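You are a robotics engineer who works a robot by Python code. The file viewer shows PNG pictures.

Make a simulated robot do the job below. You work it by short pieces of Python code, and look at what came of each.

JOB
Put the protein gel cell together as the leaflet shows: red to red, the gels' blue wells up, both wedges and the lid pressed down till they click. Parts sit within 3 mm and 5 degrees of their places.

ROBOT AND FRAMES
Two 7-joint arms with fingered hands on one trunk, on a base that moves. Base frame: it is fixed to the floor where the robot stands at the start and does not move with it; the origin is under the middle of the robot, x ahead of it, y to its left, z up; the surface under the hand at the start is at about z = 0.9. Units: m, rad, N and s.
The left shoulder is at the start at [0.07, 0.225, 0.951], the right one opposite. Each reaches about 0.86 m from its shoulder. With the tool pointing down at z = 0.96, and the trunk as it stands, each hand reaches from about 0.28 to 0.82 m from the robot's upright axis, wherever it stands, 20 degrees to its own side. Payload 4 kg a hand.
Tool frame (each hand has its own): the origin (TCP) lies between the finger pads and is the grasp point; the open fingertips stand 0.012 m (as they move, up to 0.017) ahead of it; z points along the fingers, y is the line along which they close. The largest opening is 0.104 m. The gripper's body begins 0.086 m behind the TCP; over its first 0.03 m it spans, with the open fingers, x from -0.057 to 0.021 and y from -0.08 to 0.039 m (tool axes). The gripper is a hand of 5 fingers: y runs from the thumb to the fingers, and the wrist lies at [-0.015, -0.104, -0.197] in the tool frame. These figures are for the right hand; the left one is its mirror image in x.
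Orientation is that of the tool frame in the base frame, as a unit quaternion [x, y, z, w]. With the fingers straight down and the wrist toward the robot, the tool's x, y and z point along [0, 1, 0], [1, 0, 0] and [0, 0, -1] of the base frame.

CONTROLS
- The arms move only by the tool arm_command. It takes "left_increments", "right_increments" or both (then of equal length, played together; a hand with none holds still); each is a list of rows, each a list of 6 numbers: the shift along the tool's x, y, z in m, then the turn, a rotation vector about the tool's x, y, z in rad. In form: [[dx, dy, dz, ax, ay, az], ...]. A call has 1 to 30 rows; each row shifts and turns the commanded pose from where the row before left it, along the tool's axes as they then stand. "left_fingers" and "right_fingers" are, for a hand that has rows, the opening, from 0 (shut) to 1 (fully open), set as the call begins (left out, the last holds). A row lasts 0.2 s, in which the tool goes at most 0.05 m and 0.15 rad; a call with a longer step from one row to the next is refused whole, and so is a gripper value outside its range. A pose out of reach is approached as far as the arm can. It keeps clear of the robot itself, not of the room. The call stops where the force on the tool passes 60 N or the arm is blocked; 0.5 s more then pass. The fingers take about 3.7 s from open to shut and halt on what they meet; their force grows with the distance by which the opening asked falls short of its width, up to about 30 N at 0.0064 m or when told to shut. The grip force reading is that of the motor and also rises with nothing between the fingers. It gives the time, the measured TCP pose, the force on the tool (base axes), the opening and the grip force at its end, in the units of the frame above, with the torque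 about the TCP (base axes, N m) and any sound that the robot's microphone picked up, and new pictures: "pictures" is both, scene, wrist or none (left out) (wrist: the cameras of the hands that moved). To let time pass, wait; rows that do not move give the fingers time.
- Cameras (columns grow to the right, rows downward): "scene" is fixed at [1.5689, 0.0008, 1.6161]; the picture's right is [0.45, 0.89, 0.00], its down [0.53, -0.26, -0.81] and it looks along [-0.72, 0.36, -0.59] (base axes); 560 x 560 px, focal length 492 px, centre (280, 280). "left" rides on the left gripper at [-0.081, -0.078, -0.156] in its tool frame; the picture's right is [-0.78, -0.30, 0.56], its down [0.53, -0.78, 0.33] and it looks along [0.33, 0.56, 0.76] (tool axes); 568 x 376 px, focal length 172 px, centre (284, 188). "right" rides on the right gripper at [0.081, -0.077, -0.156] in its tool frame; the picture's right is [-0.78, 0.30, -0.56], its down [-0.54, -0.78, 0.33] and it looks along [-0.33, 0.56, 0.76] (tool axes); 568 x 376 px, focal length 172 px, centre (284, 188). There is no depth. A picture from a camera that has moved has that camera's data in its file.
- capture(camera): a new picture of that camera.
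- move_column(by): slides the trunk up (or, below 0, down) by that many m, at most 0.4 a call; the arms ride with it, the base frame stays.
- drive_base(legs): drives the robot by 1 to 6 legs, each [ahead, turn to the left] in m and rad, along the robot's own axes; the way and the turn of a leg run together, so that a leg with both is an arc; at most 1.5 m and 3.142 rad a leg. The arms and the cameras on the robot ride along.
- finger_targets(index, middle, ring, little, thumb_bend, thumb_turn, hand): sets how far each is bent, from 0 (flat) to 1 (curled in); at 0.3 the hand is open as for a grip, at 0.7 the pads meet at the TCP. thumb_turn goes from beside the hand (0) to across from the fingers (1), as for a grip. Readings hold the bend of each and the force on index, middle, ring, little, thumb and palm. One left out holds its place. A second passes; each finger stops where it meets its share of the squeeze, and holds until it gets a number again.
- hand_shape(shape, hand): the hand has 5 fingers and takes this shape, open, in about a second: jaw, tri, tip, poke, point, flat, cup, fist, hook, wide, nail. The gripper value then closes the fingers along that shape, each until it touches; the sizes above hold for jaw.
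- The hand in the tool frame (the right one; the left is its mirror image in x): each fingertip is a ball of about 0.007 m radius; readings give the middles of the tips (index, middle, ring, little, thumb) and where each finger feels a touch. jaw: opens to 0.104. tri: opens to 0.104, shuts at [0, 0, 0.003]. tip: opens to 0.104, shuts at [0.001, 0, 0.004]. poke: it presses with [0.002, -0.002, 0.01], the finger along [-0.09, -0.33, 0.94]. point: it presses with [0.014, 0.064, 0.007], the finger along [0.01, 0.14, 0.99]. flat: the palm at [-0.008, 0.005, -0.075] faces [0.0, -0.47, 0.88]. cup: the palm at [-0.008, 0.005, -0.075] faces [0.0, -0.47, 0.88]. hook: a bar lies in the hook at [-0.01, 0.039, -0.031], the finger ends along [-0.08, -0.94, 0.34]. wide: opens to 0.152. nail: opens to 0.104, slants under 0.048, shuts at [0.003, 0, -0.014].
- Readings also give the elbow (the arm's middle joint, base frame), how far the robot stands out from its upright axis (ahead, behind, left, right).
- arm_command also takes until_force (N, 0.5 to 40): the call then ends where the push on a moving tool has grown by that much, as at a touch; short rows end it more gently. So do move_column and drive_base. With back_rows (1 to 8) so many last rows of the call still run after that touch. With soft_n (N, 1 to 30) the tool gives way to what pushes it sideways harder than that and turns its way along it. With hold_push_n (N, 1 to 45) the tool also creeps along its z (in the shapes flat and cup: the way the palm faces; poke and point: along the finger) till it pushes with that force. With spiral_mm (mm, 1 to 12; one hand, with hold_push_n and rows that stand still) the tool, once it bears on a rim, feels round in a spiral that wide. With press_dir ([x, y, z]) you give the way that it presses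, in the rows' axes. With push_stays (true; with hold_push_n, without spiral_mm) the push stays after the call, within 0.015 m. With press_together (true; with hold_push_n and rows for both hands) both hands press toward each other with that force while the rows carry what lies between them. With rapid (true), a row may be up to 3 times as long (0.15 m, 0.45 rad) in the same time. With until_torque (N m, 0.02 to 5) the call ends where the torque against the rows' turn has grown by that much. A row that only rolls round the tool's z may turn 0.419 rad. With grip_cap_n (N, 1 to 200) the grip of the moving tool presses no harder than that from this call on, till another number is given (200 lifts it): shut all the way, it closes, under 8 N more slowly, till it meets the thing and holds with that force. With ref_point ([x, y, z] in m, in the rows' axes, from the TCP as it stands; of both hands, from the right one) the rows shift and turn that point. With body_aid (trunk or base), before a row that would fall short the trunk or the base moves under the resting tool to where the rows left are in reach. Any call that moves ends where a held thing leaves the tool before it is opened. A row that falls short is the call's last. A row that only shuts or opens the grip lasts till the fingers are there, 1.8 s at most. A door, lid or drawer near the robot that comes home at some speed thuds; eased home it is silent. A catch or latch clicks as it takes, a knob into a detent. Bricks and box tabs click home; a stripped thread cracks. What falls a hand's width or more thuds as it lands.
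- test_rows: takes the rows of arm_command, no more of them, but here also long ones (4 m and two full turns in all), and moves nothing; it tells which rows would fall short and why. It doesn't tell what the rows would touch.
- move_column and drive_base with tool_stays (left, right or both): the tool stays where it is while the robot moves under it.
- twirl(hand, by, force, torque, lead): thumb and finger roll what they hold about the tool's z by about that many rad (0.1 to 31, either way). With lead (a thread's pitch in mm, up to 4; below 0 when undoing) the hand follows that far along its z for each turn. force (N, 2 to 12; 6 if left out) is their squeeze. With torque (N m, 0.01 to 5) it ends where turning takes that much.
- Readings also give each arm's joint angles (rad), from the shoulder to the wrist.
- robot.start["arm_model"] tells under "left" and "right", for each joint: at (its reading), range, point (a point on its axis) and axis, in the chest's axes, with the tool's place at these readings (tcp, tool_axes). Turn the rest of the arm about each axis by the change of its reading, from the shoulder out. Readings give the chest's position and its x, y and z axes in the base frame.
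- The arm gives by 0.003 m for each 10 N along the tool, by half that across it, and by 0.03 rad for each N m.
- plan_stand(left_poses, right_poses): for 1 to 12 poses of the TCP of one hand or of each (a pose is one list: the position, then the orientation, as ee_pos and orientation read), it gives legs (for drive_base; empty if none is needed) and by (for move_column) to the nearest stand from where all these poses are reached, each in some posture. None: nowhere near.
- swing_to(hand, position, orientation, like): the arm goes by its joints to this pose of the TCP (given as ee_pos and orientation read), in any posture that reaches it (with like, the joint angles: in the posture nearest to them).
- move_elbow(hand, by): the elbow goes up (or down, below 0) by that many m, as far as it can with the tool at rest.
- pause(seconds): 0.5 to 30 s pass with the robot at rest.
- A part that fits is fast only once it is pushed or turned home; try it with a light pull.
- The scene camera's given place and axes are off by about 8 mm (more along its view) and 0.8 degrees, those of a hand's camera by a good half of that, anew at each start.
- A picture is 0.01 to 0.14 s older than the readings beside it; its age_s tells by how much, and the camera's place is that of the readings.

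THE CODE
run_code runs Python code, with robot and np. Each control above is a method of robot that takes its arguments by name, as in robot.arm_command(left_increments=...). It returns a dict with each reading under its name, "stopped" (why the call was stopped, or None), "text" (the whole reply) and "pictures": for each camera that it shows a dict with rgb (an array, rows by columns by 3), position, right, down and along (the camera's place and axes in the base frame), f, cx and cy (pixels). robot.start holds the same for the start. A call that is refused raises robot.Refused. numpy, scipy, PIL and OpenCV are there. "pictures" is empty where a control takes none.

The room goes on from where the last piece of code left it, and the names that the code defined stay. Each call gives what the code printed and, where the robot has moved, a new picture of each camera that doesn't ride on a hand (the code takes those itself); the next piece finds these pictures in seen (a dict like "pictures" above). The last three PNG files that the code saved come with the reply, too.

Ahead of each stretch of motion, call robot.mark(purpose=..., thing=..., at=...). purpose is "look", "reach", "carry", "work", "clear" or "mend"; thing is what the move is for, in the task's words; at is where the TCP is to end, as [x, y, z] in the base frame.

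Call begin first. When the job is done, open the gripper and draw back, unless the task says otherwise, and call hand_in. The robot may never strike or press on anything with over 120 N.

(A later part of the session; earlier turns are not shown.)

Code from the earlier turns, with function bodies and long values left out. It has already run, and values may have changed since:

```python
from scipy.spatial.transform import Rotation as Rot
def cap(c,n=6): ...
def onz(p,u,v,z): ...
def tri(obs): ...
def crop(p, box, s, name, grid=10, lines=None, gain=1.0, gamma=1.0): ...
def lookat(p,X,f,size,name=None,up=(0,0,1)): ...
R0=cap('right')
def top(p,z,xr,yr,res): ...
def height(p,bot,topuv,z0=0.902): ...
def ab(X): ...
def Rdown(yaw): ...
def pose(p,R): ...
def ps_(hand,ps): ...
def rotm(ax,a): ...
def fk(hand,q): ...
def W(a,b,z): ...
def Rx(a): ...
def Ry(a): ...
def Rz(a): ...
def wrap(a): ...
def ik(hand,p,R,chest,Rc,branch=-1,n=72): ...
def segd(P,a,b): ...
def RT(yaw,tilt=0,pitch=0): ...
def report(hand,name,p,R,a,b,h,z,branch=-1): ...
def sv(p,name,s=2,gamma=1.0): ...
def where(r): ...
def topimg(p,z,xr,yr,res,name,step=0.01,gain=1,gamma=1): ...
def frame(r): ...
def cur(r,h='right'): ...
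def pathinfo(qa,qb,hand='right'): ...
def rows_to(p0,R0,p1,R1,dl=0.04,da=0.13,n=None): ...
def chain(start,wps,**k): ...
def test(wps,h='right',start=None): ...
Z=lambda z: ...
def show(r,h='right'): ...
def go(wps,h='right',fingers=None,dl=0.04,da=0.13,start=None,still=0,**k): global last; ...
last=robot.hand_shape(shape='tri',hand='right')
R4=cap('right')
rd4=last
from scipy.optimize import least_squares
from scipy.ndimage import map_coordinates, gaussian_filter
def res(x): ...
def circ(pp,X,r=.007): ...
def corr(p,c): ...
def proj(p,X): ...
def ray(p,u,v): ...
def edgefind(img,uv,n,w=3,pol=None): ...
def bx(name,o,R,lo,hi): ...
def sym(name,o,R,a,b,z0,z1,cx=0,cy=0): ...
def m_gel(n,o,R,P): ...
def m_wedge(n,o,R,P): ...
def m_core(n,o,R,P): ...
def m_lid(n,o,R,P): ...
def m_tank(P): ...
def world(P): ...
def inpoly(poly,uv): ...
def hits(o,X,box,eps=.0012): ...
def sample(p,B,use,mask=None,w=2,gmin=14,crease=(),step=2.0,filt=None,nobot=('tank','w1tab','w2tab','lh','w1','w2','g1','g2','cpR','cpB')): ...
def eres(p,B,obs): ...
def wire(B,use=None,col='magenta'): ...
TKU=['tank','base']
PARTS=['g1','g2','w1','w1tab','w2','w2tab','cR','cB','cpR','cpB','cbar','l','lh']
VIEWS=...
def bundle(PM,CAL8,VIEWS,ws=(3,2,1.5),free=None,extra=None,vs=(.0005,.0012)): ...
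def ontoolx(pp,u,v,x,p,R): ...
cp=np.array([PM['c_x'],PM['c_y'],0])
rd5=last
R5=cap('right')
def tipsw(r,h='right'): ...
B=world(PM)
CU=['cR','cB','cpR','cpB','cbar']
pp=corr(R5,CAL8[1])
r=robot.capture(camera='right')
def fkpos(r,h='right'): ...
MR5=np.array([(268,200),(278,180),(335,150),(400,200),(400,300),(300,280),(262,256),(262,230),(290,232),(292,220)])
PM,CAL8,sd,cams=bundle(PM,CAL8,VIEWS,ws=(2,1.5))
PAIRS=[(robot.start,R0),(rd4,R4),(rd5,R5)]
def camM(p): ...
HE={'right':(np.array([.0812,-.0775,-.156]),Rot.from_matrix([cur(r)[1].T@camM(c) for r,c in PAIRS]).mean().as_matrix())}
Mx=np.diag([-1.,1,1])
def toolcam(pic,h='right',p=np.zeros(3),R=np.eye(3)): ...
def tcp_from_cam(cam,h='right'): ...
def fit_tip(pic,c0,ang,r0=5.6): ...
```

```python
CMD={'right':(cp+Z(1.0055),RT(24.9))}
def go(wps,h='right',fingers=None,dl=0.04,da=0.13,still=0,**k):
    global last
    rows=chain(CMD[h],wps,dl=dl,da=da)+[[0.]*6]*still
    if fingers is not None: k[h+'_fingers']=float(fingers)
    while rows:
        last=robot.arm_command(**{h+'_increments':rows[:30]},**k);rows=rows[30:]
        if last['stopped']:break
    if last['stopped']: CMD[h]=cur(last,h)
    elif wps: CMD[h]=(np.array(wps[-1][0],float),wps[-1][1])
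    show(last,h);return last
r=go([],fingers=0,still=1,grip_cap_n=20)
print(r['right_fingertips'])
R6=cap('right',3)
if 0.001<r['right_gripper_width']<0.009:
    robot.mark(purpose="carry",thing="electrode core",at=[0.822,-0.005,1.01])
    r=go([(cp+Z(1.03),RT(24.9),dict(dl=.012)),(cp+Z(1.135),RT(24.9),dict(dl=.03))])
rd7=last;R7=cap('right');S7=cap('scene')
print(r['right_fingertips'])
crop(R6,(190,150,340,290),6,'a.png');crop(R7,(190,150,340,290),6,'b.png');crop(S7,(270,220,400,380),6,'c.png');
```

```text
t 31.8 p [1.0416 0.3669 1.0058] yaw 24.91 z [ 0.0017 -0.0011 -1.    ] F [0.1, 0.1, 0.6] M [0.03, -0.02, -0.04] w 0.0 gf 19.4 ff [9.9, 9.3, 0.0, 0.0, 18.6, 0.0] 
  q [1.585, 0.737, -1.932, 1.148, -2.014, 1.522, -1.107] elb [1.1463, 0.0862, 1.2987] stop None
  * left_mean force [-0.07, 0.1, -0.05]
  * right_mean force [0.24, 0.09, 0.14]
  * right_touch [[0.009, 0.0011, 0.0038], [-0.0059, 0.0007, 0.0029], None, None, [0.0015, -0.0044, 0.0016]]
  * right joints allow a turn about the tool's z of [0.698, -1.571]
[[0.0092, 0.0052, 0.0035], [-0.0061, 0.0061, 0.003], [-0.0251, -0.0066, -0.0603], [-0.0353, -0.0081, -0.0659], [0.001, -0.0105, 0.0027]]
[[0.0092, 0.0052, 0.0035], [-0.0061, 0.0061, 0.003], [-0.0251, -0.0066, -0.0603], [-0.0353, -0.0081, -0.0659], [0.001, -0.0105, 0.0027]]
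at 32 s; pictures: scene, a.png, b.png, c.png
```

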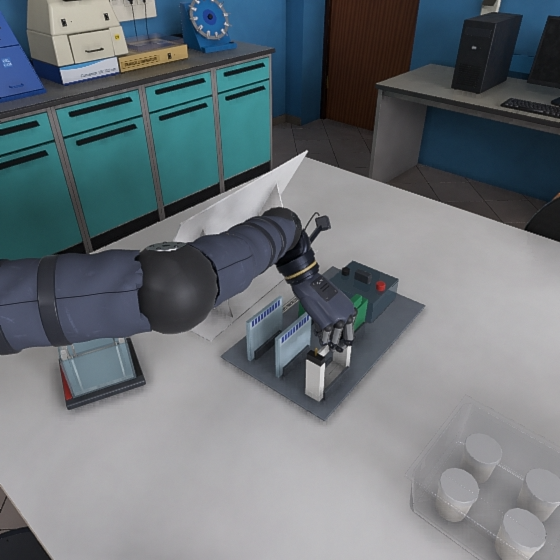

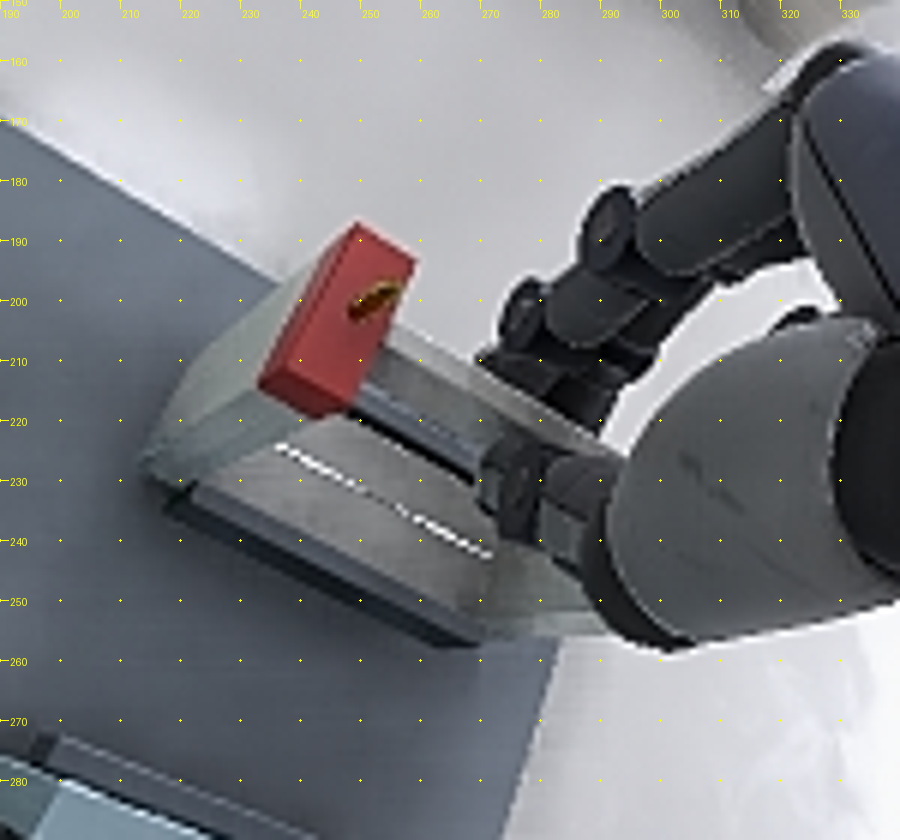

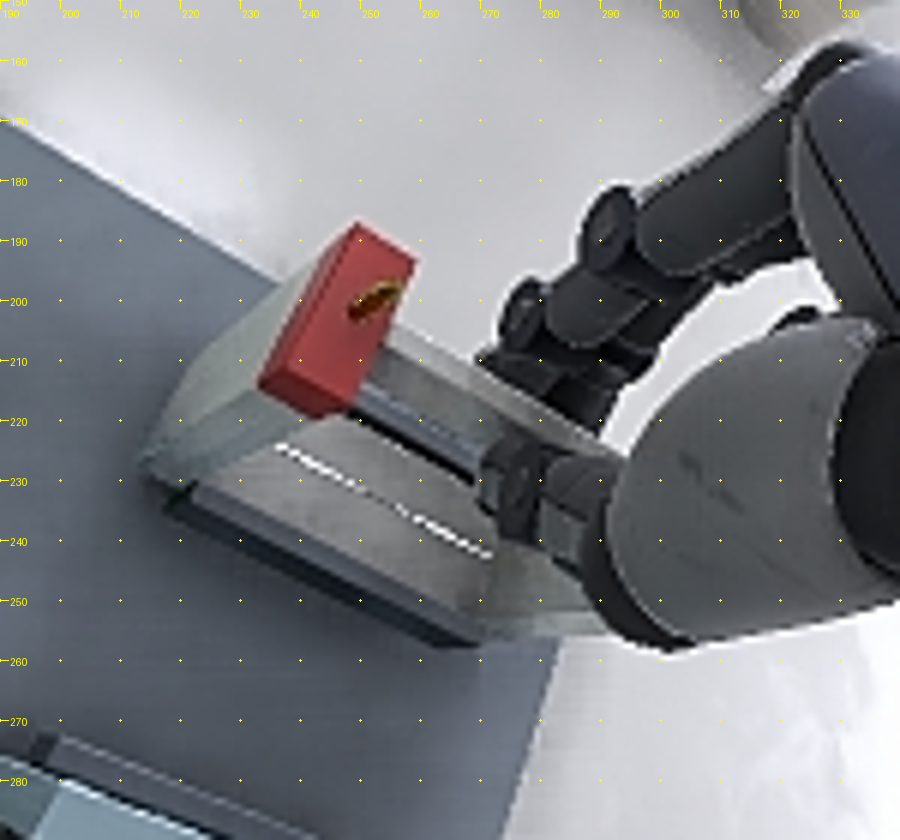

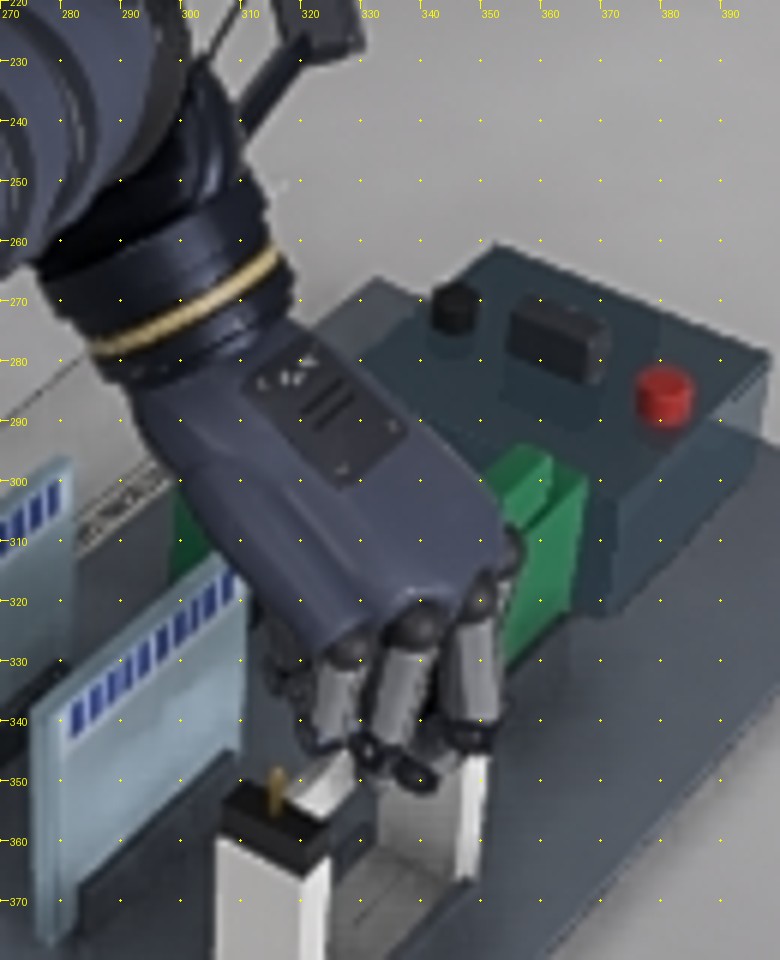

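```python
robot.mark(purpose="carry",thing="electrode core",at=[0.822,-0.005,1.01])
r=go([(cp+Z(1.03),RT(24.9),dict(dl=.012)),(cp+Z(1.135),RT(24.9),dict(dl=.03))])
rd7=last;R7=cap('right');S7=cap('scene')
print(r['right_fingertips'])
# pose of a held part in the tool frame
RH0=np.c_[[0,1.,0],[1.,0,0],[0,0,-1.]]  # part x=tool y, part y=tool x
def fit_pose(views,mfun,n,o0,R0,ws=(3,2,1.5),sig=(.004,.05),crease=(),other=None,gmin=12,use=None,nobot=(),filt=None):
    # views: list of (cam,mask); returns origin and rotation
    x=np.zeros(6);sg=np.repeat(sig,3) if len(sig)==2 else np.array(sig)
    def mk(x):
        B=dict(mfun(n,o0+x[:3],Rot.from_rotvec(x[3:]).as_matrix()@R0,PM));u=list(B);B.update(other or {});return B,(use or u)
    for w in ws:
        B,u=mk(x);obs=[sample(c,B,u,m,w=w,crease=crease,gmin=gmin,nobot=nobot,filt=filt) for c,m in views]
        def f(x):
            B,_=mk(x);r=[x/sg]
            for (c,m),ob in zip(views,obs):
                for e in eres(c,B,ob):
                    e=e/.25;r.append(np.sign(e)*np.sqrt(2*np.log1p(e*e/2))*min(1,np.sqrt(4/len(e))))
            return np.concatenate(r)
        s=least_squares(f,x,x_scale=.005);x=s.x
    B,u=mk(x);sd=np.sqrt(np.diag(np.linalg.inv(s.jac.T@s.jac)))
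    print('fit',n,'o',o0+x[:3],'rot deg',np.degrees(x[3:]).round(2),'sd',(sd[:3]*1e3).round(1),np.degrees(sd[3:]).round(2),[(len(np.concatenate(eres(c,B,ob))),np.median(abs(np.concatenate(eres(c,B,ob)))).round(2)) for (c,m),ob in zip(views,obs) if ob])
    return o0+x[:3],Rot.from_rotvec(x[3:]).as_matrix()@R0,{k:B[k] for k in u}
def intool(cam,p,R):
    q=dict(cam);q['position']=R.T@(cam['position']-p)
    for k in('right','down','along'):q[k]=R.T@cam[k]
    return q
MG=np.array([(266,208),(275,190),(335,150),(400,200),(568,240),(568,376),(380,376),(340,255),(300,262),(266,240)])
tc=toolcam(R7)
oh,Rh,Bh=fit_pose([(tc,MG)],m_core,'c',np.array([-.002,-.0018,-.0057]),RH0,crease=('cR',),sig=(.002,.001,.002,.05,.05,.05))
crop(tc,(190,150,340,290),6,'a.png',lines=wire(Bh),grid=0);crop(R7,(190,150,340,290),6,'b.png',grid=0)
p,R=tcp_from_cam(corr(R7,CAL8[1]));print(p)
sc=intool(corr(S7,CAL8[0]),p,R);crop(sc,(280,240,390,380),7,'c.png',lines=wire(Bh),grid=0);
```

```text
t 33.6 p [1.0397 0.3679 1.1364] yaw 25.0 z [ 0.0011  0.0017 -1.    ] F [0.2, 0.3, -1.5] M [0.0, -0.02, 0.01] w 0.0 gf 19.9 ff [9.2, 9.4, 0.0, 0.0, 18.6, 0.1] 
  q [1.819, 0.757, -1.909, 1.182, -1.95, 1.71, -1.239] elb [1.1567, 0.0772, 1.3543] stop None
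  * right_touch [[0.0084, 0.0013, 0.0042], [-0.0057, 0.0009, 0.0023], None, None, [0.001, -0.0055, 0.0034]]
  * right joints allow a turn about the tool's z of [0.698, -1.571]
[[0.0099, 0.0049, 0.0048], [-0.0061, 0.0061, 0.003], [-0.025, -0.0049, -0.0653], [-0.037, -0.0056, -0.07], [0.001, -0.0105, 0.0027]]
fit c o [-0.0017 -0.0015 -0.0047] rot deg [ 0.94 -0.84 -2.79] sd [0.1 0.3 0.5] [0.16 0.08 0.15] [(109, np.float64(0.16))]
[1.0381 0.3674 1.1362]
at 34 s; pictures: scene, a.png, b.png, c.png
```

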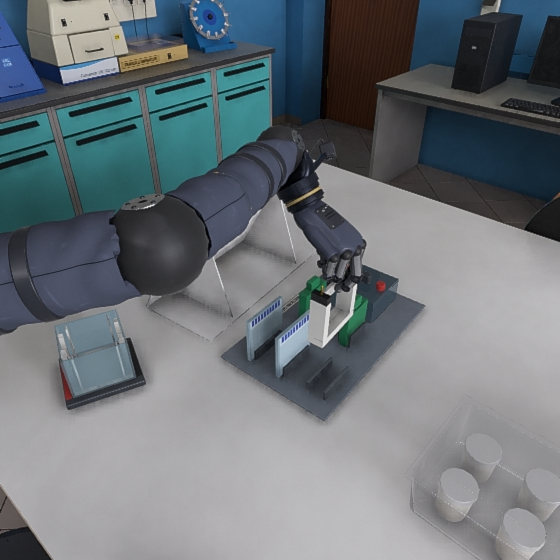

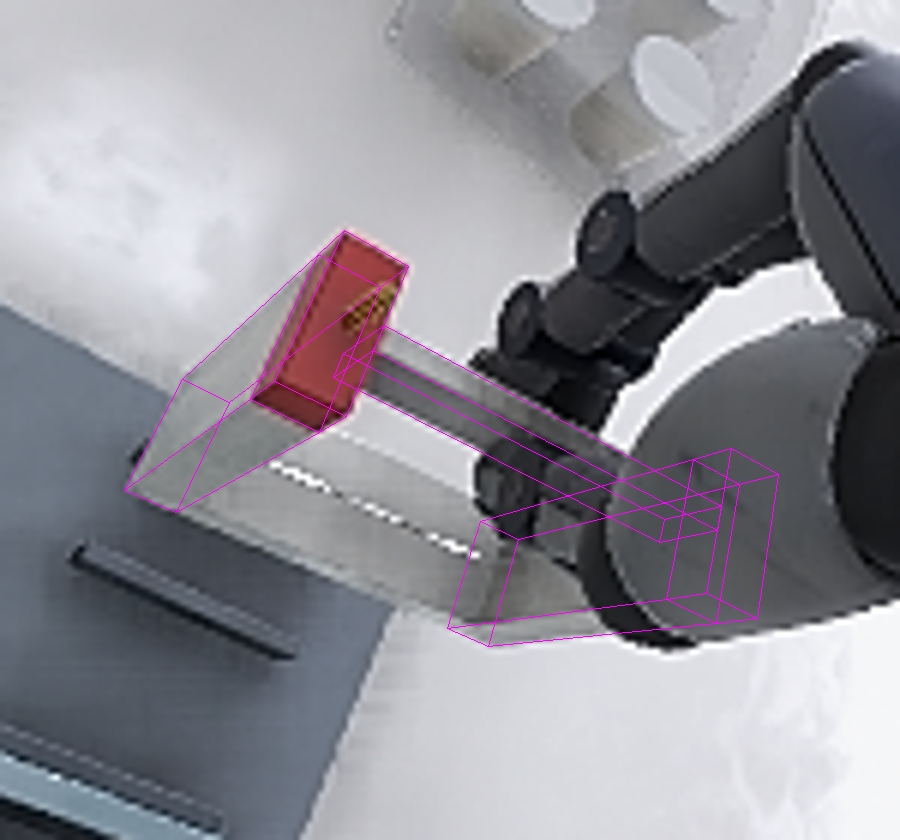

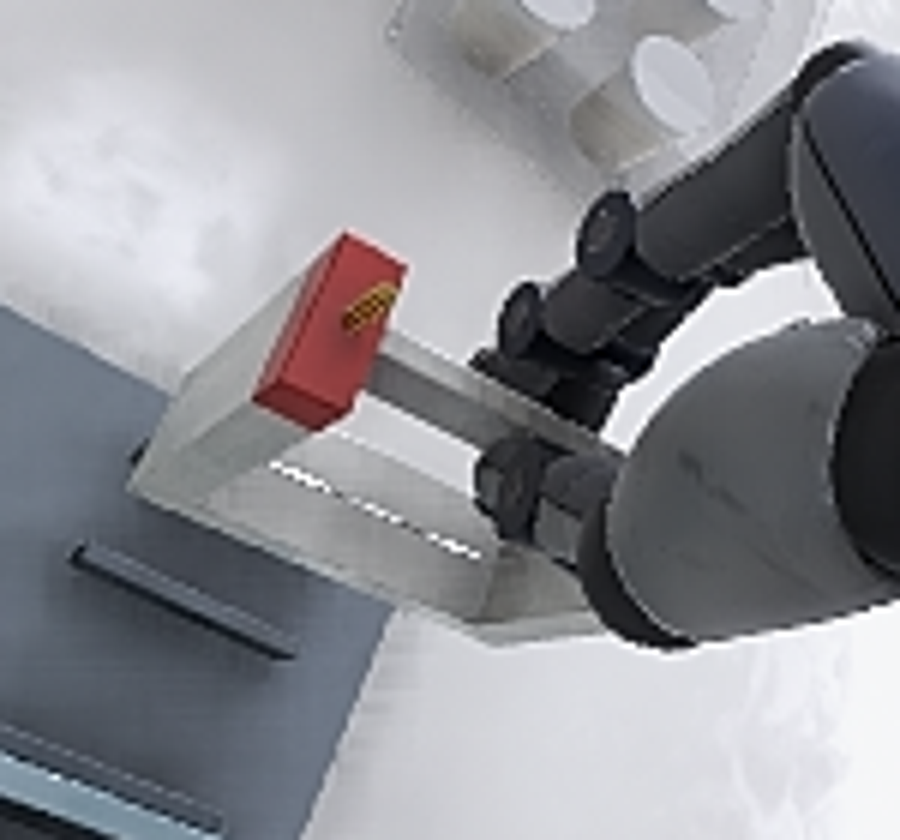

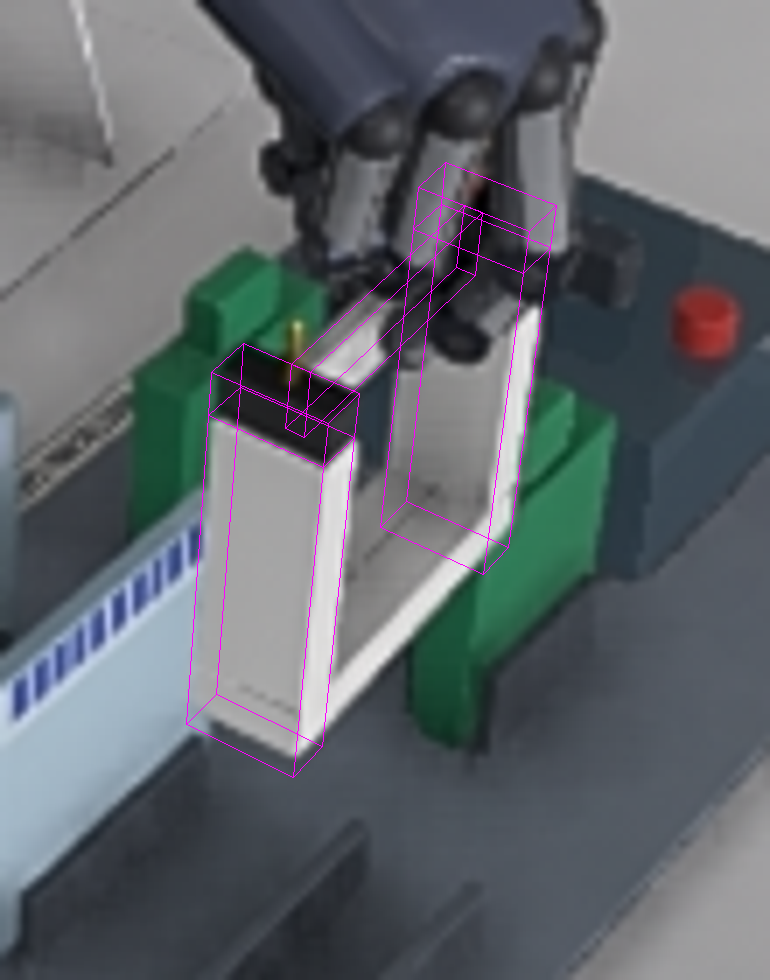

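```python
up=lambda n,S_,X:(S_[:,2]>-.85)|(not n.startswith('cp'))
oh,Rh,Bh=fit_pose([(tc,MG),(sc,np.array([(310,240),(380,240),(380,285),(345,294),(333,294),(318,280)]))],m_core,'c',np.array([-.002,-.0018,-.0057]),RH0,crease=('cR',),sig=(.002,.001,.002,.05,.05,.05),filt=up)
def tankpose(dx=0,dy=0,z=0,flip=False):
    R=Rz(PM['k_a']);return np.array([PM['k_x'],PM['k_y'],z])+R@[dx,dy,0],R@Rz(np.pi*flip)
def toolfor(part,oh,Rh):
    R=part[1]@Rh.T;return part[0]-R@oh,R
def smooth(p0,R0,via,p1,R1,n):
    # quadratic Bezier with eased ends, the turn spread over the way
    rv=Rot.from_matrix(R0.T@R1).as_rotvec();out=[]
    w=np.minimum(1,np.minimum(np.arange(n)+.7,n-np.arange(n)-.3)/2.5)
    for t in np.cumsum(w)/w.sum():
        out.append(((1-t)**2*np.array(p0)+2*t*(1-t)*np.array(via)+t*t*np.array(p1),R0@Rot.from_rotvec(rv*t).as_matrix(),dict(dl=.049,da=.149)))
    return out
pT,RT_=toolfor(tankpose(z=1.126,flip=True),oh,Rh);print(pT)
wps=smooth(*CMD['right'],[1.0,0.12,1.15],pT,RT_,22)
t=robot.test_rows(right_increments=chain(CMD['right'],wps+[(pT-Z(.11),RT_)]))['text'];print(t)
if t.startswith('every'):
    r=go(wps)
    rd8=last;R8=cap('right');S8=cap('scene');sv(R8,'a.png')
```

```text
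fit c o [-0.0015 -0.0013 -0.005 ] rot deg [ 1.15 -0.93 -3.19] sd [0.1 0.1 0.2] [0.15 0.16 0.11] [(89, np.float64(0.18)), (76, np.float64(0.15))]
[ 0.8203 -0.0062  1.121 ]
every row is in reach
right fingertips at the last pose, as now bent (base frame): [[0.818, -0.015, 1.009], [0.818, 0.001, 1.01], [0.832, 0.02, 1.077], [0.833, 0.032, 1.082], [0.834, -0.007, 1.01]]
t 38.5 p [ 0.8237 -0.0055  1.1225] yaw 176.1 z [-0.0174 -0.0136 -0.9998] F [0.4, -0.3, -1.1] M [-0.02, -0.01, -0.01] w 0.0 gf 20.1 ff [9.5, 9.2, 0.0, 0.1, 18.6, 0.0] 
  q [1.904, 1.03, -1.868, 2.403, -1.648, 0.798, -2.812] elb [1.2381, 0.0388, 1.3556] stop None
  * right_touch [[0.0101, 0.0011, 0.0035], [-0.0078, 0.0008, 0.003], None, None, [0.0006, -0.005, 0.0034]]
  * right joints allow a turn about the tool's z of [0.349, 0.0]
at 38 s; pictures: scene, a.png
```

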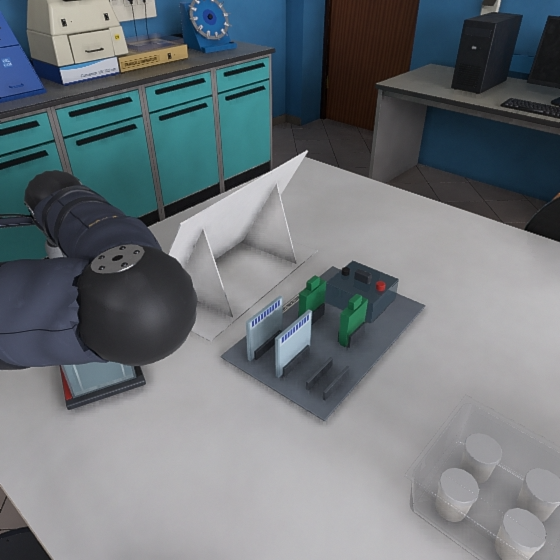

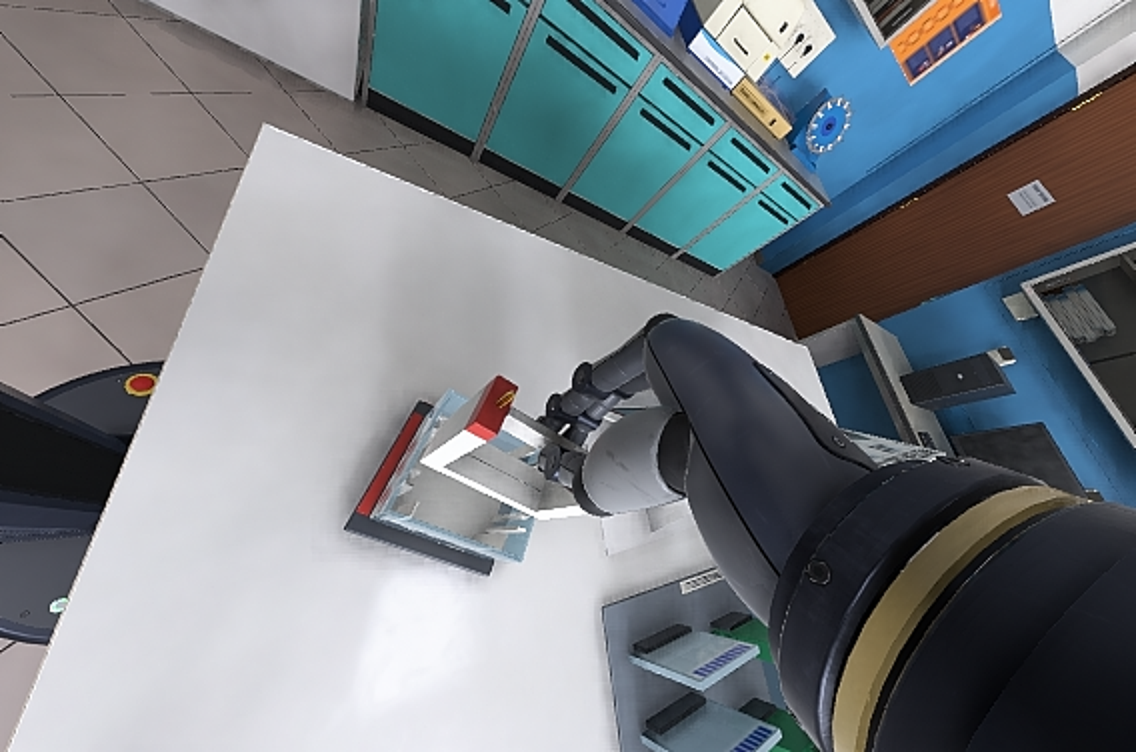

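```python
MC=np.array([(205,232),(218,208),(250,182),(335,150),(400,200),(568,240),(568,376),(380,376),(340,255),(300,262),(266,264)])
VIEWS.append(('R8',R8,['table','mat','g1','g2']+TKU,MC))
PM,CAL8,sd,cams=bundle(PM,CAL8,VIEWS,ws=(2.5,1.5))
print(CAL8);print('; '.join(f'{k} {v:.4f}({sd[k]*1e3:.1f})' for k,v in PM.items()))
tc=toolcam(R8)
p,R=tcp_from_cam(corr(R7,CAL8[1]));sc=intool(corr(S7,CAL8[0]),p,R)
oh7,Rh7,_=fit_pose([(toolcam(R7),MG),(sc,np.array([(310,240),(380,240),(380,285),(345,294),(333,294),(318,280)]))],m_core,'c',np.array([-.002,-.0018,-.0057]),RH0,crease=('cR',),sig=(.002,.001,.002,.05,.05,.05),filt=up)
oh,Rh,Bh=fit_pose([(tc,MG)],m_core,'c',np.array([-.002,-.0018,-.0057]),RH0,crease=('cR','cpR'),sig=(.002,.001,.001,.05,.05,.05),filt=up)
p,R=tcp_from_cam(cams[-1]);print('tcp by vision',p,'cmd',CMD['right'][0])
def rel(p,R,oh,Rh,h):
    o,Rk=tankpose();Rp=Rk.T@R@Rh;t=Rk.T@(p+R@oh-o)
    print('in tank frame: top',t,'bottom',t-Rp[:,2]*h,'yaw',np.degrees(wrap(2*np.arctan2(Rp[1,0],Rp[0,0]))/2).round(2))
rel(p,R,oh,Rh,.104);rel(p,R,oh7,Rh7,.104)
Bw=dict(m_core('c',p+R@oh,R@Rh,PM)+m_tank(PM))
crop(cams[-1],(165,180,305,295),8,'a.png',lines=wire(Bw),grid=0);crop(R8,(165,180,305,295),8,'b.png',grid=0)
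topimg(cams[-1],1.0,(0.75,0.89),(-0.075,0.065),0.00014,'c.png');
```

```text
S2 721 0.16 [-0.  0.  0. -0. -0.  0.]
R0 103 0.15 [ 0.0001 -0.0003  0.0002  0.0008  0.0008 -0.0001]
R3 145 0.11 [-0.0002  0.0002 -0.     -0.0014 -0.0007  0.0003]
R4 517 0.16 [-0.0002 -0.0006 -0.0002 -0.0001  0.001   0.0006]
L0 72 0.17 [ 0.0002  0.0001 -0.0001  0.0002  0.0009  0.001 ]
L1 101 0.22 [ 0.0001 -0.     -0.0002 -0.0005  0.0005 -0.0005]
L2 47 0.12 [-0.0001  0.0001  0.      0.      0.0001 -0.0003]
L3 32 0.14 [-0.0003 -0.      0.0002 -0.0001 -0.0015 -0.0001]
R5 359 0.15 [ 0.0002  0.0005  0.0003  0.0006 -0.0017  0.0001]
R8 244 0.15 [ 0.0002  0.0002 -0.0002  0.0003  0.0004 -0.0008]
[[-0.0016  0.0064  0.018   0.0005  0.0022  0.0032  0.0008  0.    ]
 [ 0.0044 -0.0001 -0.0016  0.0041 -0.005   0.0027 -0.0025  0.    ]
 [ 0.0003  0.0044 -0.0049 -0.0071 -0.0009  0.001   0.0016  0.    ]]
zt 0.9050(2.3); m_h 0.0042(0.6); t_x 0.5315(0.7); t_y -0.3622(0.7); t_a 0.3692(1.1); t_w 1.3087(1.8); m_x 0.9137(0.5); m_y 0.4442(0.6); m_a 0.4322(1.7); m_t 0.1241(0.3); m_w 0.1992(0.5); k_x 0.8211(0.4); k_y -0.0051(0.4); k_a -0.0162(2.0); k_t 0.0515(0.2); k_w 0.0556(0.1); k_h 0.0997(0.5); kb_t 0.0651(0.2); kb_w 0.0691(0.1); kb_h 0.0105(0.7); gel_t 0.0035(0.0); gel_w 0.0501(0.1); gel_h 0.1003(0.5); w_t 0.0094(0.1); w_w 0.0344(0.1); w_h 0.1033(0.5); tab_h 0.0173(0.3); tab_t 0.0062(0.1); tab_w 0.0140(0.1); c_w 0.0511(0.1); c_p 0.0065(0.1); c_t 0.0148(0.1); c_h 0.1039(0.5); bar_t 0.0025(0.1); bar_h 0.0179(0.5); l_t 0.0561(0.2); l_w 0.0598(0.2); l_h 0.0742(0.9); h_h 0.0211(0.9); h_t 0.0077(0.5); h_w 0.0171(0.1); g1_x 0.9028(0.4); g1_y 0.3016(0.4); g1_a 0.4320(2.4); g2_x 0.9662(0.4); g2_y 0.3308(0.5); g2_a 0.4307(2.0); w1_x 0.8670(0.5); w1_y 0.4271(0.5); w1_a 0.4295(3.7); w2_x 0.9569(0.5); w2_y 0.4688(0.6); w2_a 0.4241(3.6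); c_x 1.0386(0.5); c_y 0.3640(0.5); c_a 0.4363(2.5); l_x 0.8613(0.6); l_y 0.5571(0.8); l_a -1.1353(2.9)
fit c o [-0.002  -0.0018 -0.0056] rot deg [ 1.   -1.01 -3.22] sd [0.1 0.1 0.2] [0.15 0.17 0.12] [(89, np.float64(0.18)), (76, np.float64(0.16))]
fit c o [-0.0024 -0.0016 -0.0053] rot deg [ 3.46  0.83 -1.15] sd [0.1 0.3 0.6] [0.36 0.26 0.22] [(108, np.float64(0.17))]
tcp by vision [ 0.8212 -0.0054  1.1225] cmd [ 0.8203 -0.0062  1.121 ]
in tank frame: top [0.002  0.0021 1.1277] bottom [ 0.0067 -0.0016  1.0238] yaw -1.87
in tank frame: top [0.0022 0.0017 1.128 ] bottom [0.0025 0.0016 1.024 ] yaw 0.12
at 38 s; pictures: a.png, b.png, c.png
```

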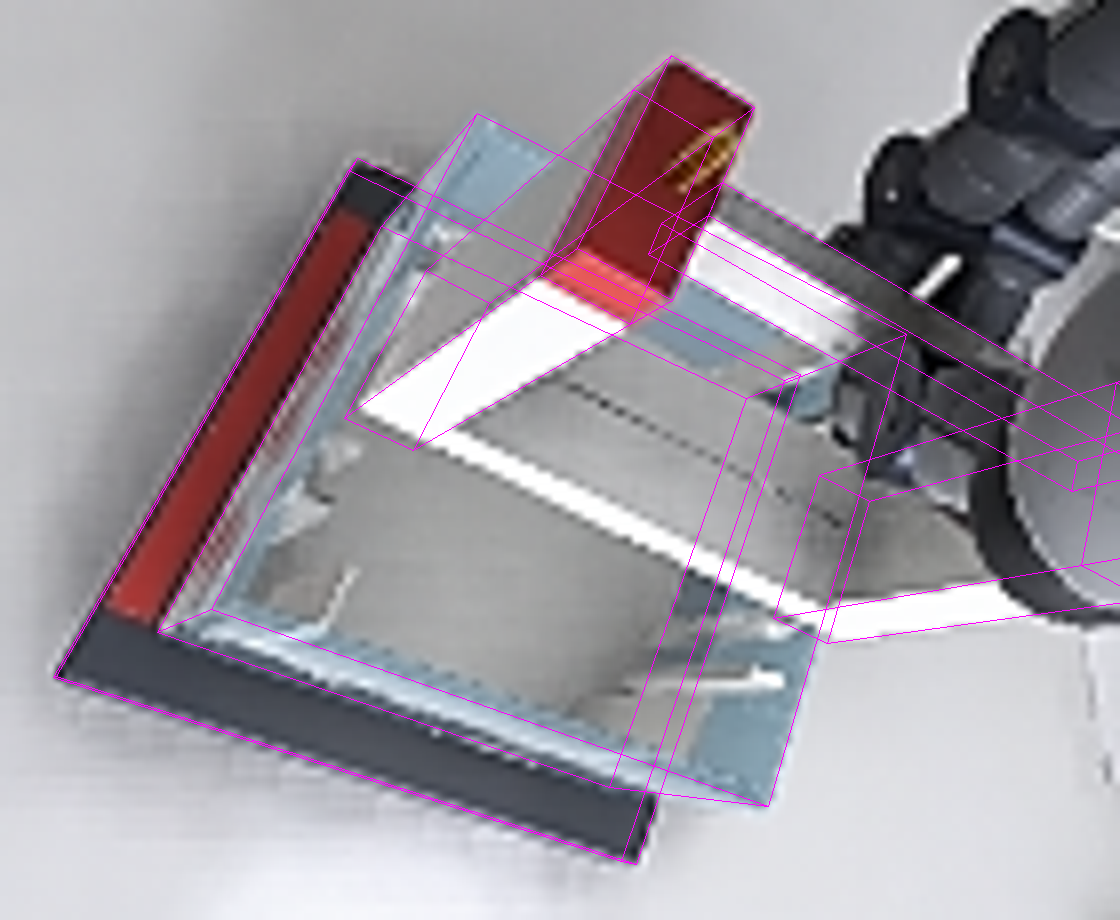

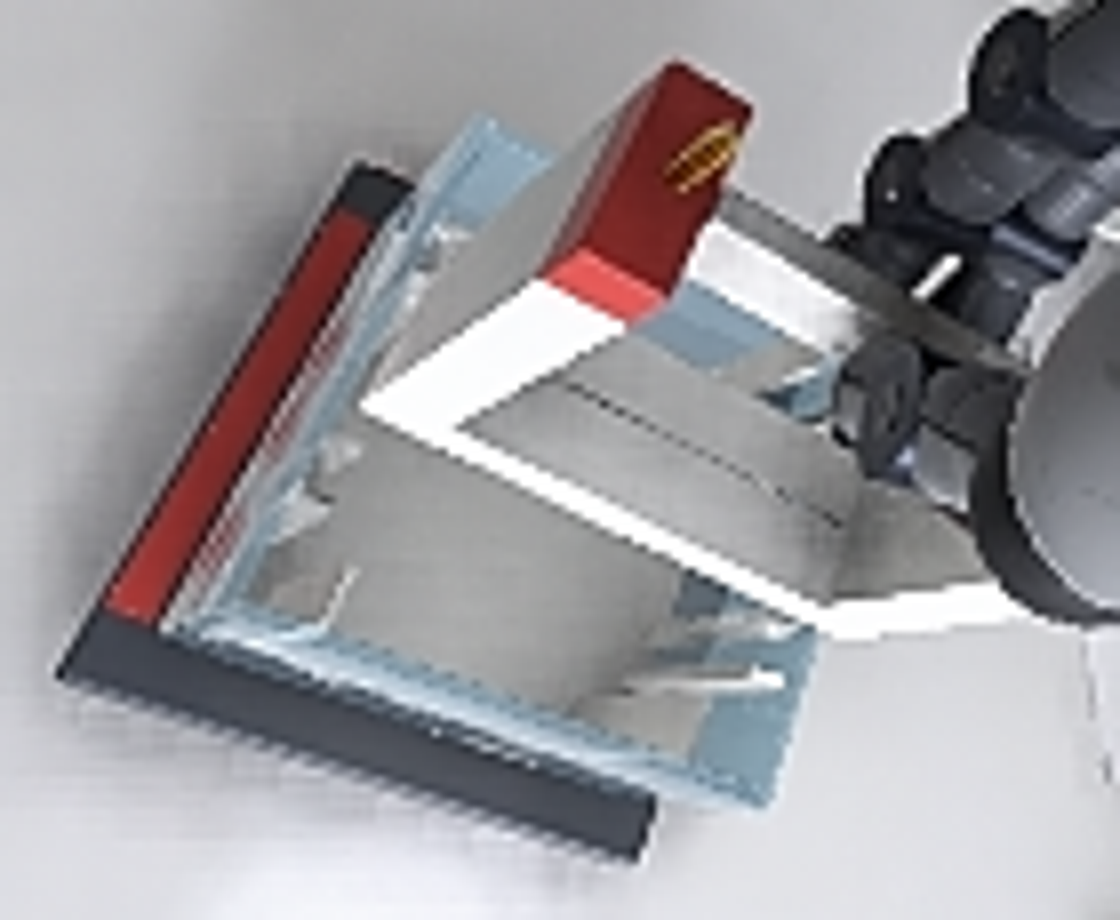

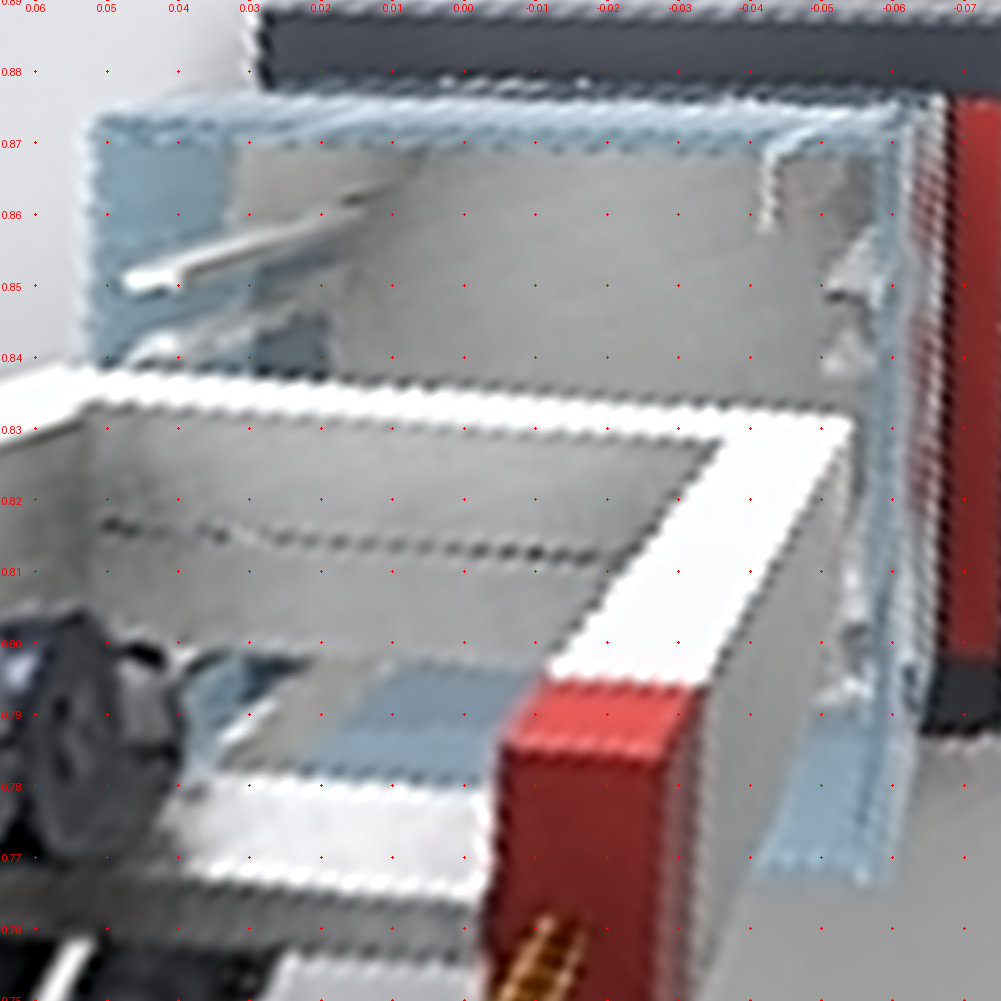

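```python
def m_core2(n,o,R,P):
    c=P['c_w']-2*P['c_p']
    return m_core(n,o,R,P)+[sym(n+'foot',o,R,P['c_t'],c,-P['ft0'],-P['ft1'])]
def fitwire(pic,A,B):
    A=np.array(A,float);B=np.array(B,float);d=(B-A)/np.linalg.norm(B-A);n=np.array([-d[1],d[0]]);g=pic['rgb'].mean(2);best=None
    for a in np.arange(-2,2,.1):
        for b in np.arange(-2,2,.1):
            Q=np.linspace(A+a*n,B+b*n,80);f=lambda Q:map_coordinates(g,[Q[:,1]-.5,Q[:,0]-.5],order=1).mean()
            s=abs(f(Q)-.5*f(Q+1.2*n)-.5*f(Q-1.2*n))
            if best is None or s>best[0]:best=(s,Q[0],Q[-1])
    return best[1:]
def onplane(cam,uv,o,n):
    c,d=ray(cam,*uv);return c+d*((o-c)@n)/(d@n)
oc=np.array([PM['c_x'],PM['c_y'],PM['zt']+PM['m_h']+PM['c_h']]);Rcore=Rz(PM['c_a'])
for uv in fitwire(R5,(236,223.3),(264,238)): print('R5 wire',Rcore.T@(onplane(cams[8],uv,oc,Rcore[:,0])-oc))
for uv in fitwire(R7,(235,227.3),(269.5,242.3)): print('R7 wire',Rh7.T@(onplane(toolcam(R7),uv,oh7,Rh7[:,0])-oh7))
for uv in [(326.5,337.5),(327,342.5),(340,329),(340,324.3)]: print('S7 foot',Rh7.T@(onplane(sc,uv,oh7+Rh7[:,0]*.0148,Rh7[:,0])-oh7))
PM['ft0']=.1;PM['ft1']=.092
oh,Rh,Bh=fit_pose([(tc,MG)],m_core2,'c',np.array([-.002,-.0018,-.0056]),Rot.from_rotvec(np.radians([2.5,0,-1])).as_matrix()@RH0,crease=('cR','cpR','cpB','cfoot','cbar'),sig=(.001,.001,.0005,.05,.05,.05),filt=up,ws=(1.5,1.2))
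rel(p,R,oh,Rh,.104)
for uv in fitwire(R8,(236,228),(270,245.3)): print('R8 wire',Rh.T@(onplane(tc,uv,oh,Rh[:,0])-oh))
crop(tc,(200,180,305,270),11,'a.png',lines=wire(Bh),grid=0);
```

```text
R5 wire [ 0.      0.0279 -0.0831]
R5 wire [-0.     -0.02   -0.0835]
R7 wire [-0.      0.0268 -0.0864]
R7 wire [ 0.     -0.0315 -0.0869]
S7 foot [ 0.0148 -0.0408 -0.0825]
S7 foot [ 0.0148 -0.0371 -0.0962]
S7 foot [ 0.0148  0.0059 -0.0976]
S7 foot [ 0.0148  0.0036 -0.0855]
fit c o [-0.0024 -0.0021 -0.0061] rot deg [-0.84 -0.43  0.43] sd [0.1 0.2 0.4] [0.13 0.12 0.15] [(180, np.float64(0.22))]
in tank frame: top [0.0025 0.002  1.1285] bottom [0.0041 0.0008 1.0246] yaw -2.52
R8 wire [ 0.      0.024  -0.0894]
R8 wire [ 0.     -0.0354 -0.089 ]
at 38 s; pictures: a.png
```

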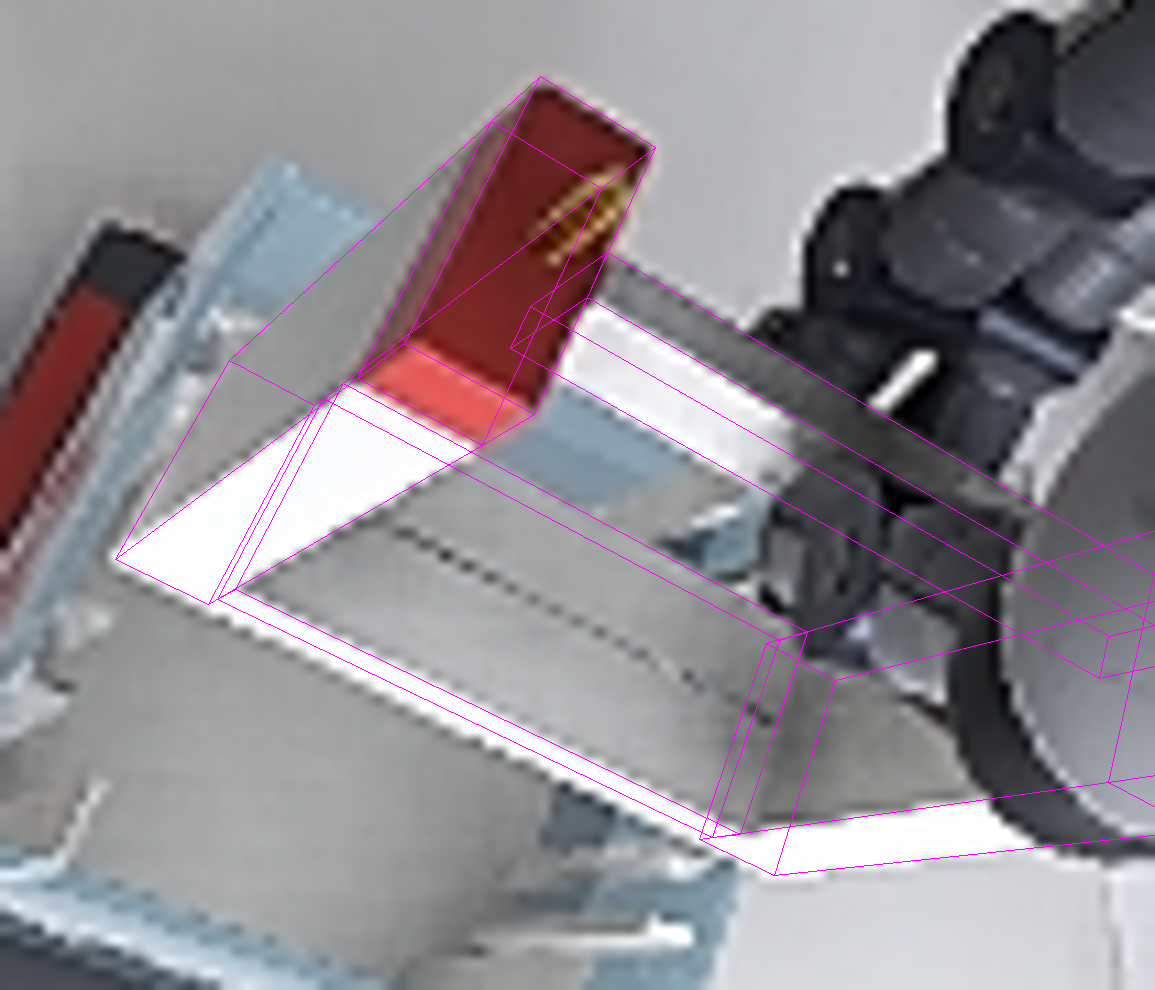

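```python
PM['ft0']=.099;PM['ft1']=.086
oh,Rh,Bh=fit_pose([(tc,MG)],m_core2,'c',np.array([-.002,-.0018,-.0056]),Rot.from_rotvec(np.radians([2.8,0,-1])).as_matrix()@RH0,crease=('cR','cpR','cpB','cfoot','cbar'),sig=(.001,.001,.0005,.05,.05,.05),filt=up,ws=(1.5,1.2))
rel(p,R,oh,Rh,.104)
for uv in fitwire(R8,(236,228),(270,245.3)): print('R8 wire',Rh.T@(onplane(tc,uv,oh,Rh[:,0])-oh))
crop(tc,(200,180,305,270),11,'a.png',lines=wire(Bh),grid=0);
def cmd_for(part,oh,Rh,pv,Rv,h='right'):
    # commanded pose that brings the held part to 'part', given the seen tool pose (pv,Rv) at the present command
    pt,Rt=toolfor(part,oh,Rh);pc,Rc_=CMD[h]
    return pc+(pt-pv),Rt@Rv.T@Rc_
wA=cmd_for(tankpose(z=1.113,flip=True),oh,Rh,p,R);wB=cmd_for(tankpose(z=1.012,flip=True),oh,Rh,p,R);print(wA[0],wB[0])
print(robot.test_rows(right_increments=chain(CMD['right'],[wA,wB],dl=.01))['text'])
```

```text
fit c o [-0.0025 -0.0017 -0.0053] rot deg [0.12 0.57 0.07] sd [0.1 0.2 0.4] [0.11 0.1  0.14] [(182, np.float64(0.14))]
in tank frame: top [0.0021 0.0021 1.1277] bottom [ 0.0058 -0.001   1.0238] yaw -2.1
R8 wire [-0.      0.0237 -0.0842]
R8 wire [-0.     -0.0351 -0.084 ]
[ 0.818  -0.0082  1.1063] [ 0.818  -0.0082  1.0053]
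every row is in reach
right fingertips at the last pose, as now bent (base frame): [[0.816, -0.017, 1.003], [0.816, 0.0, 1.003], [0.831, 0.017, 1.073], [0.831, 0.029, 1.078], [0.831, -0.008, 1.003]]
at 38 s; pictures: scene, a.png
```

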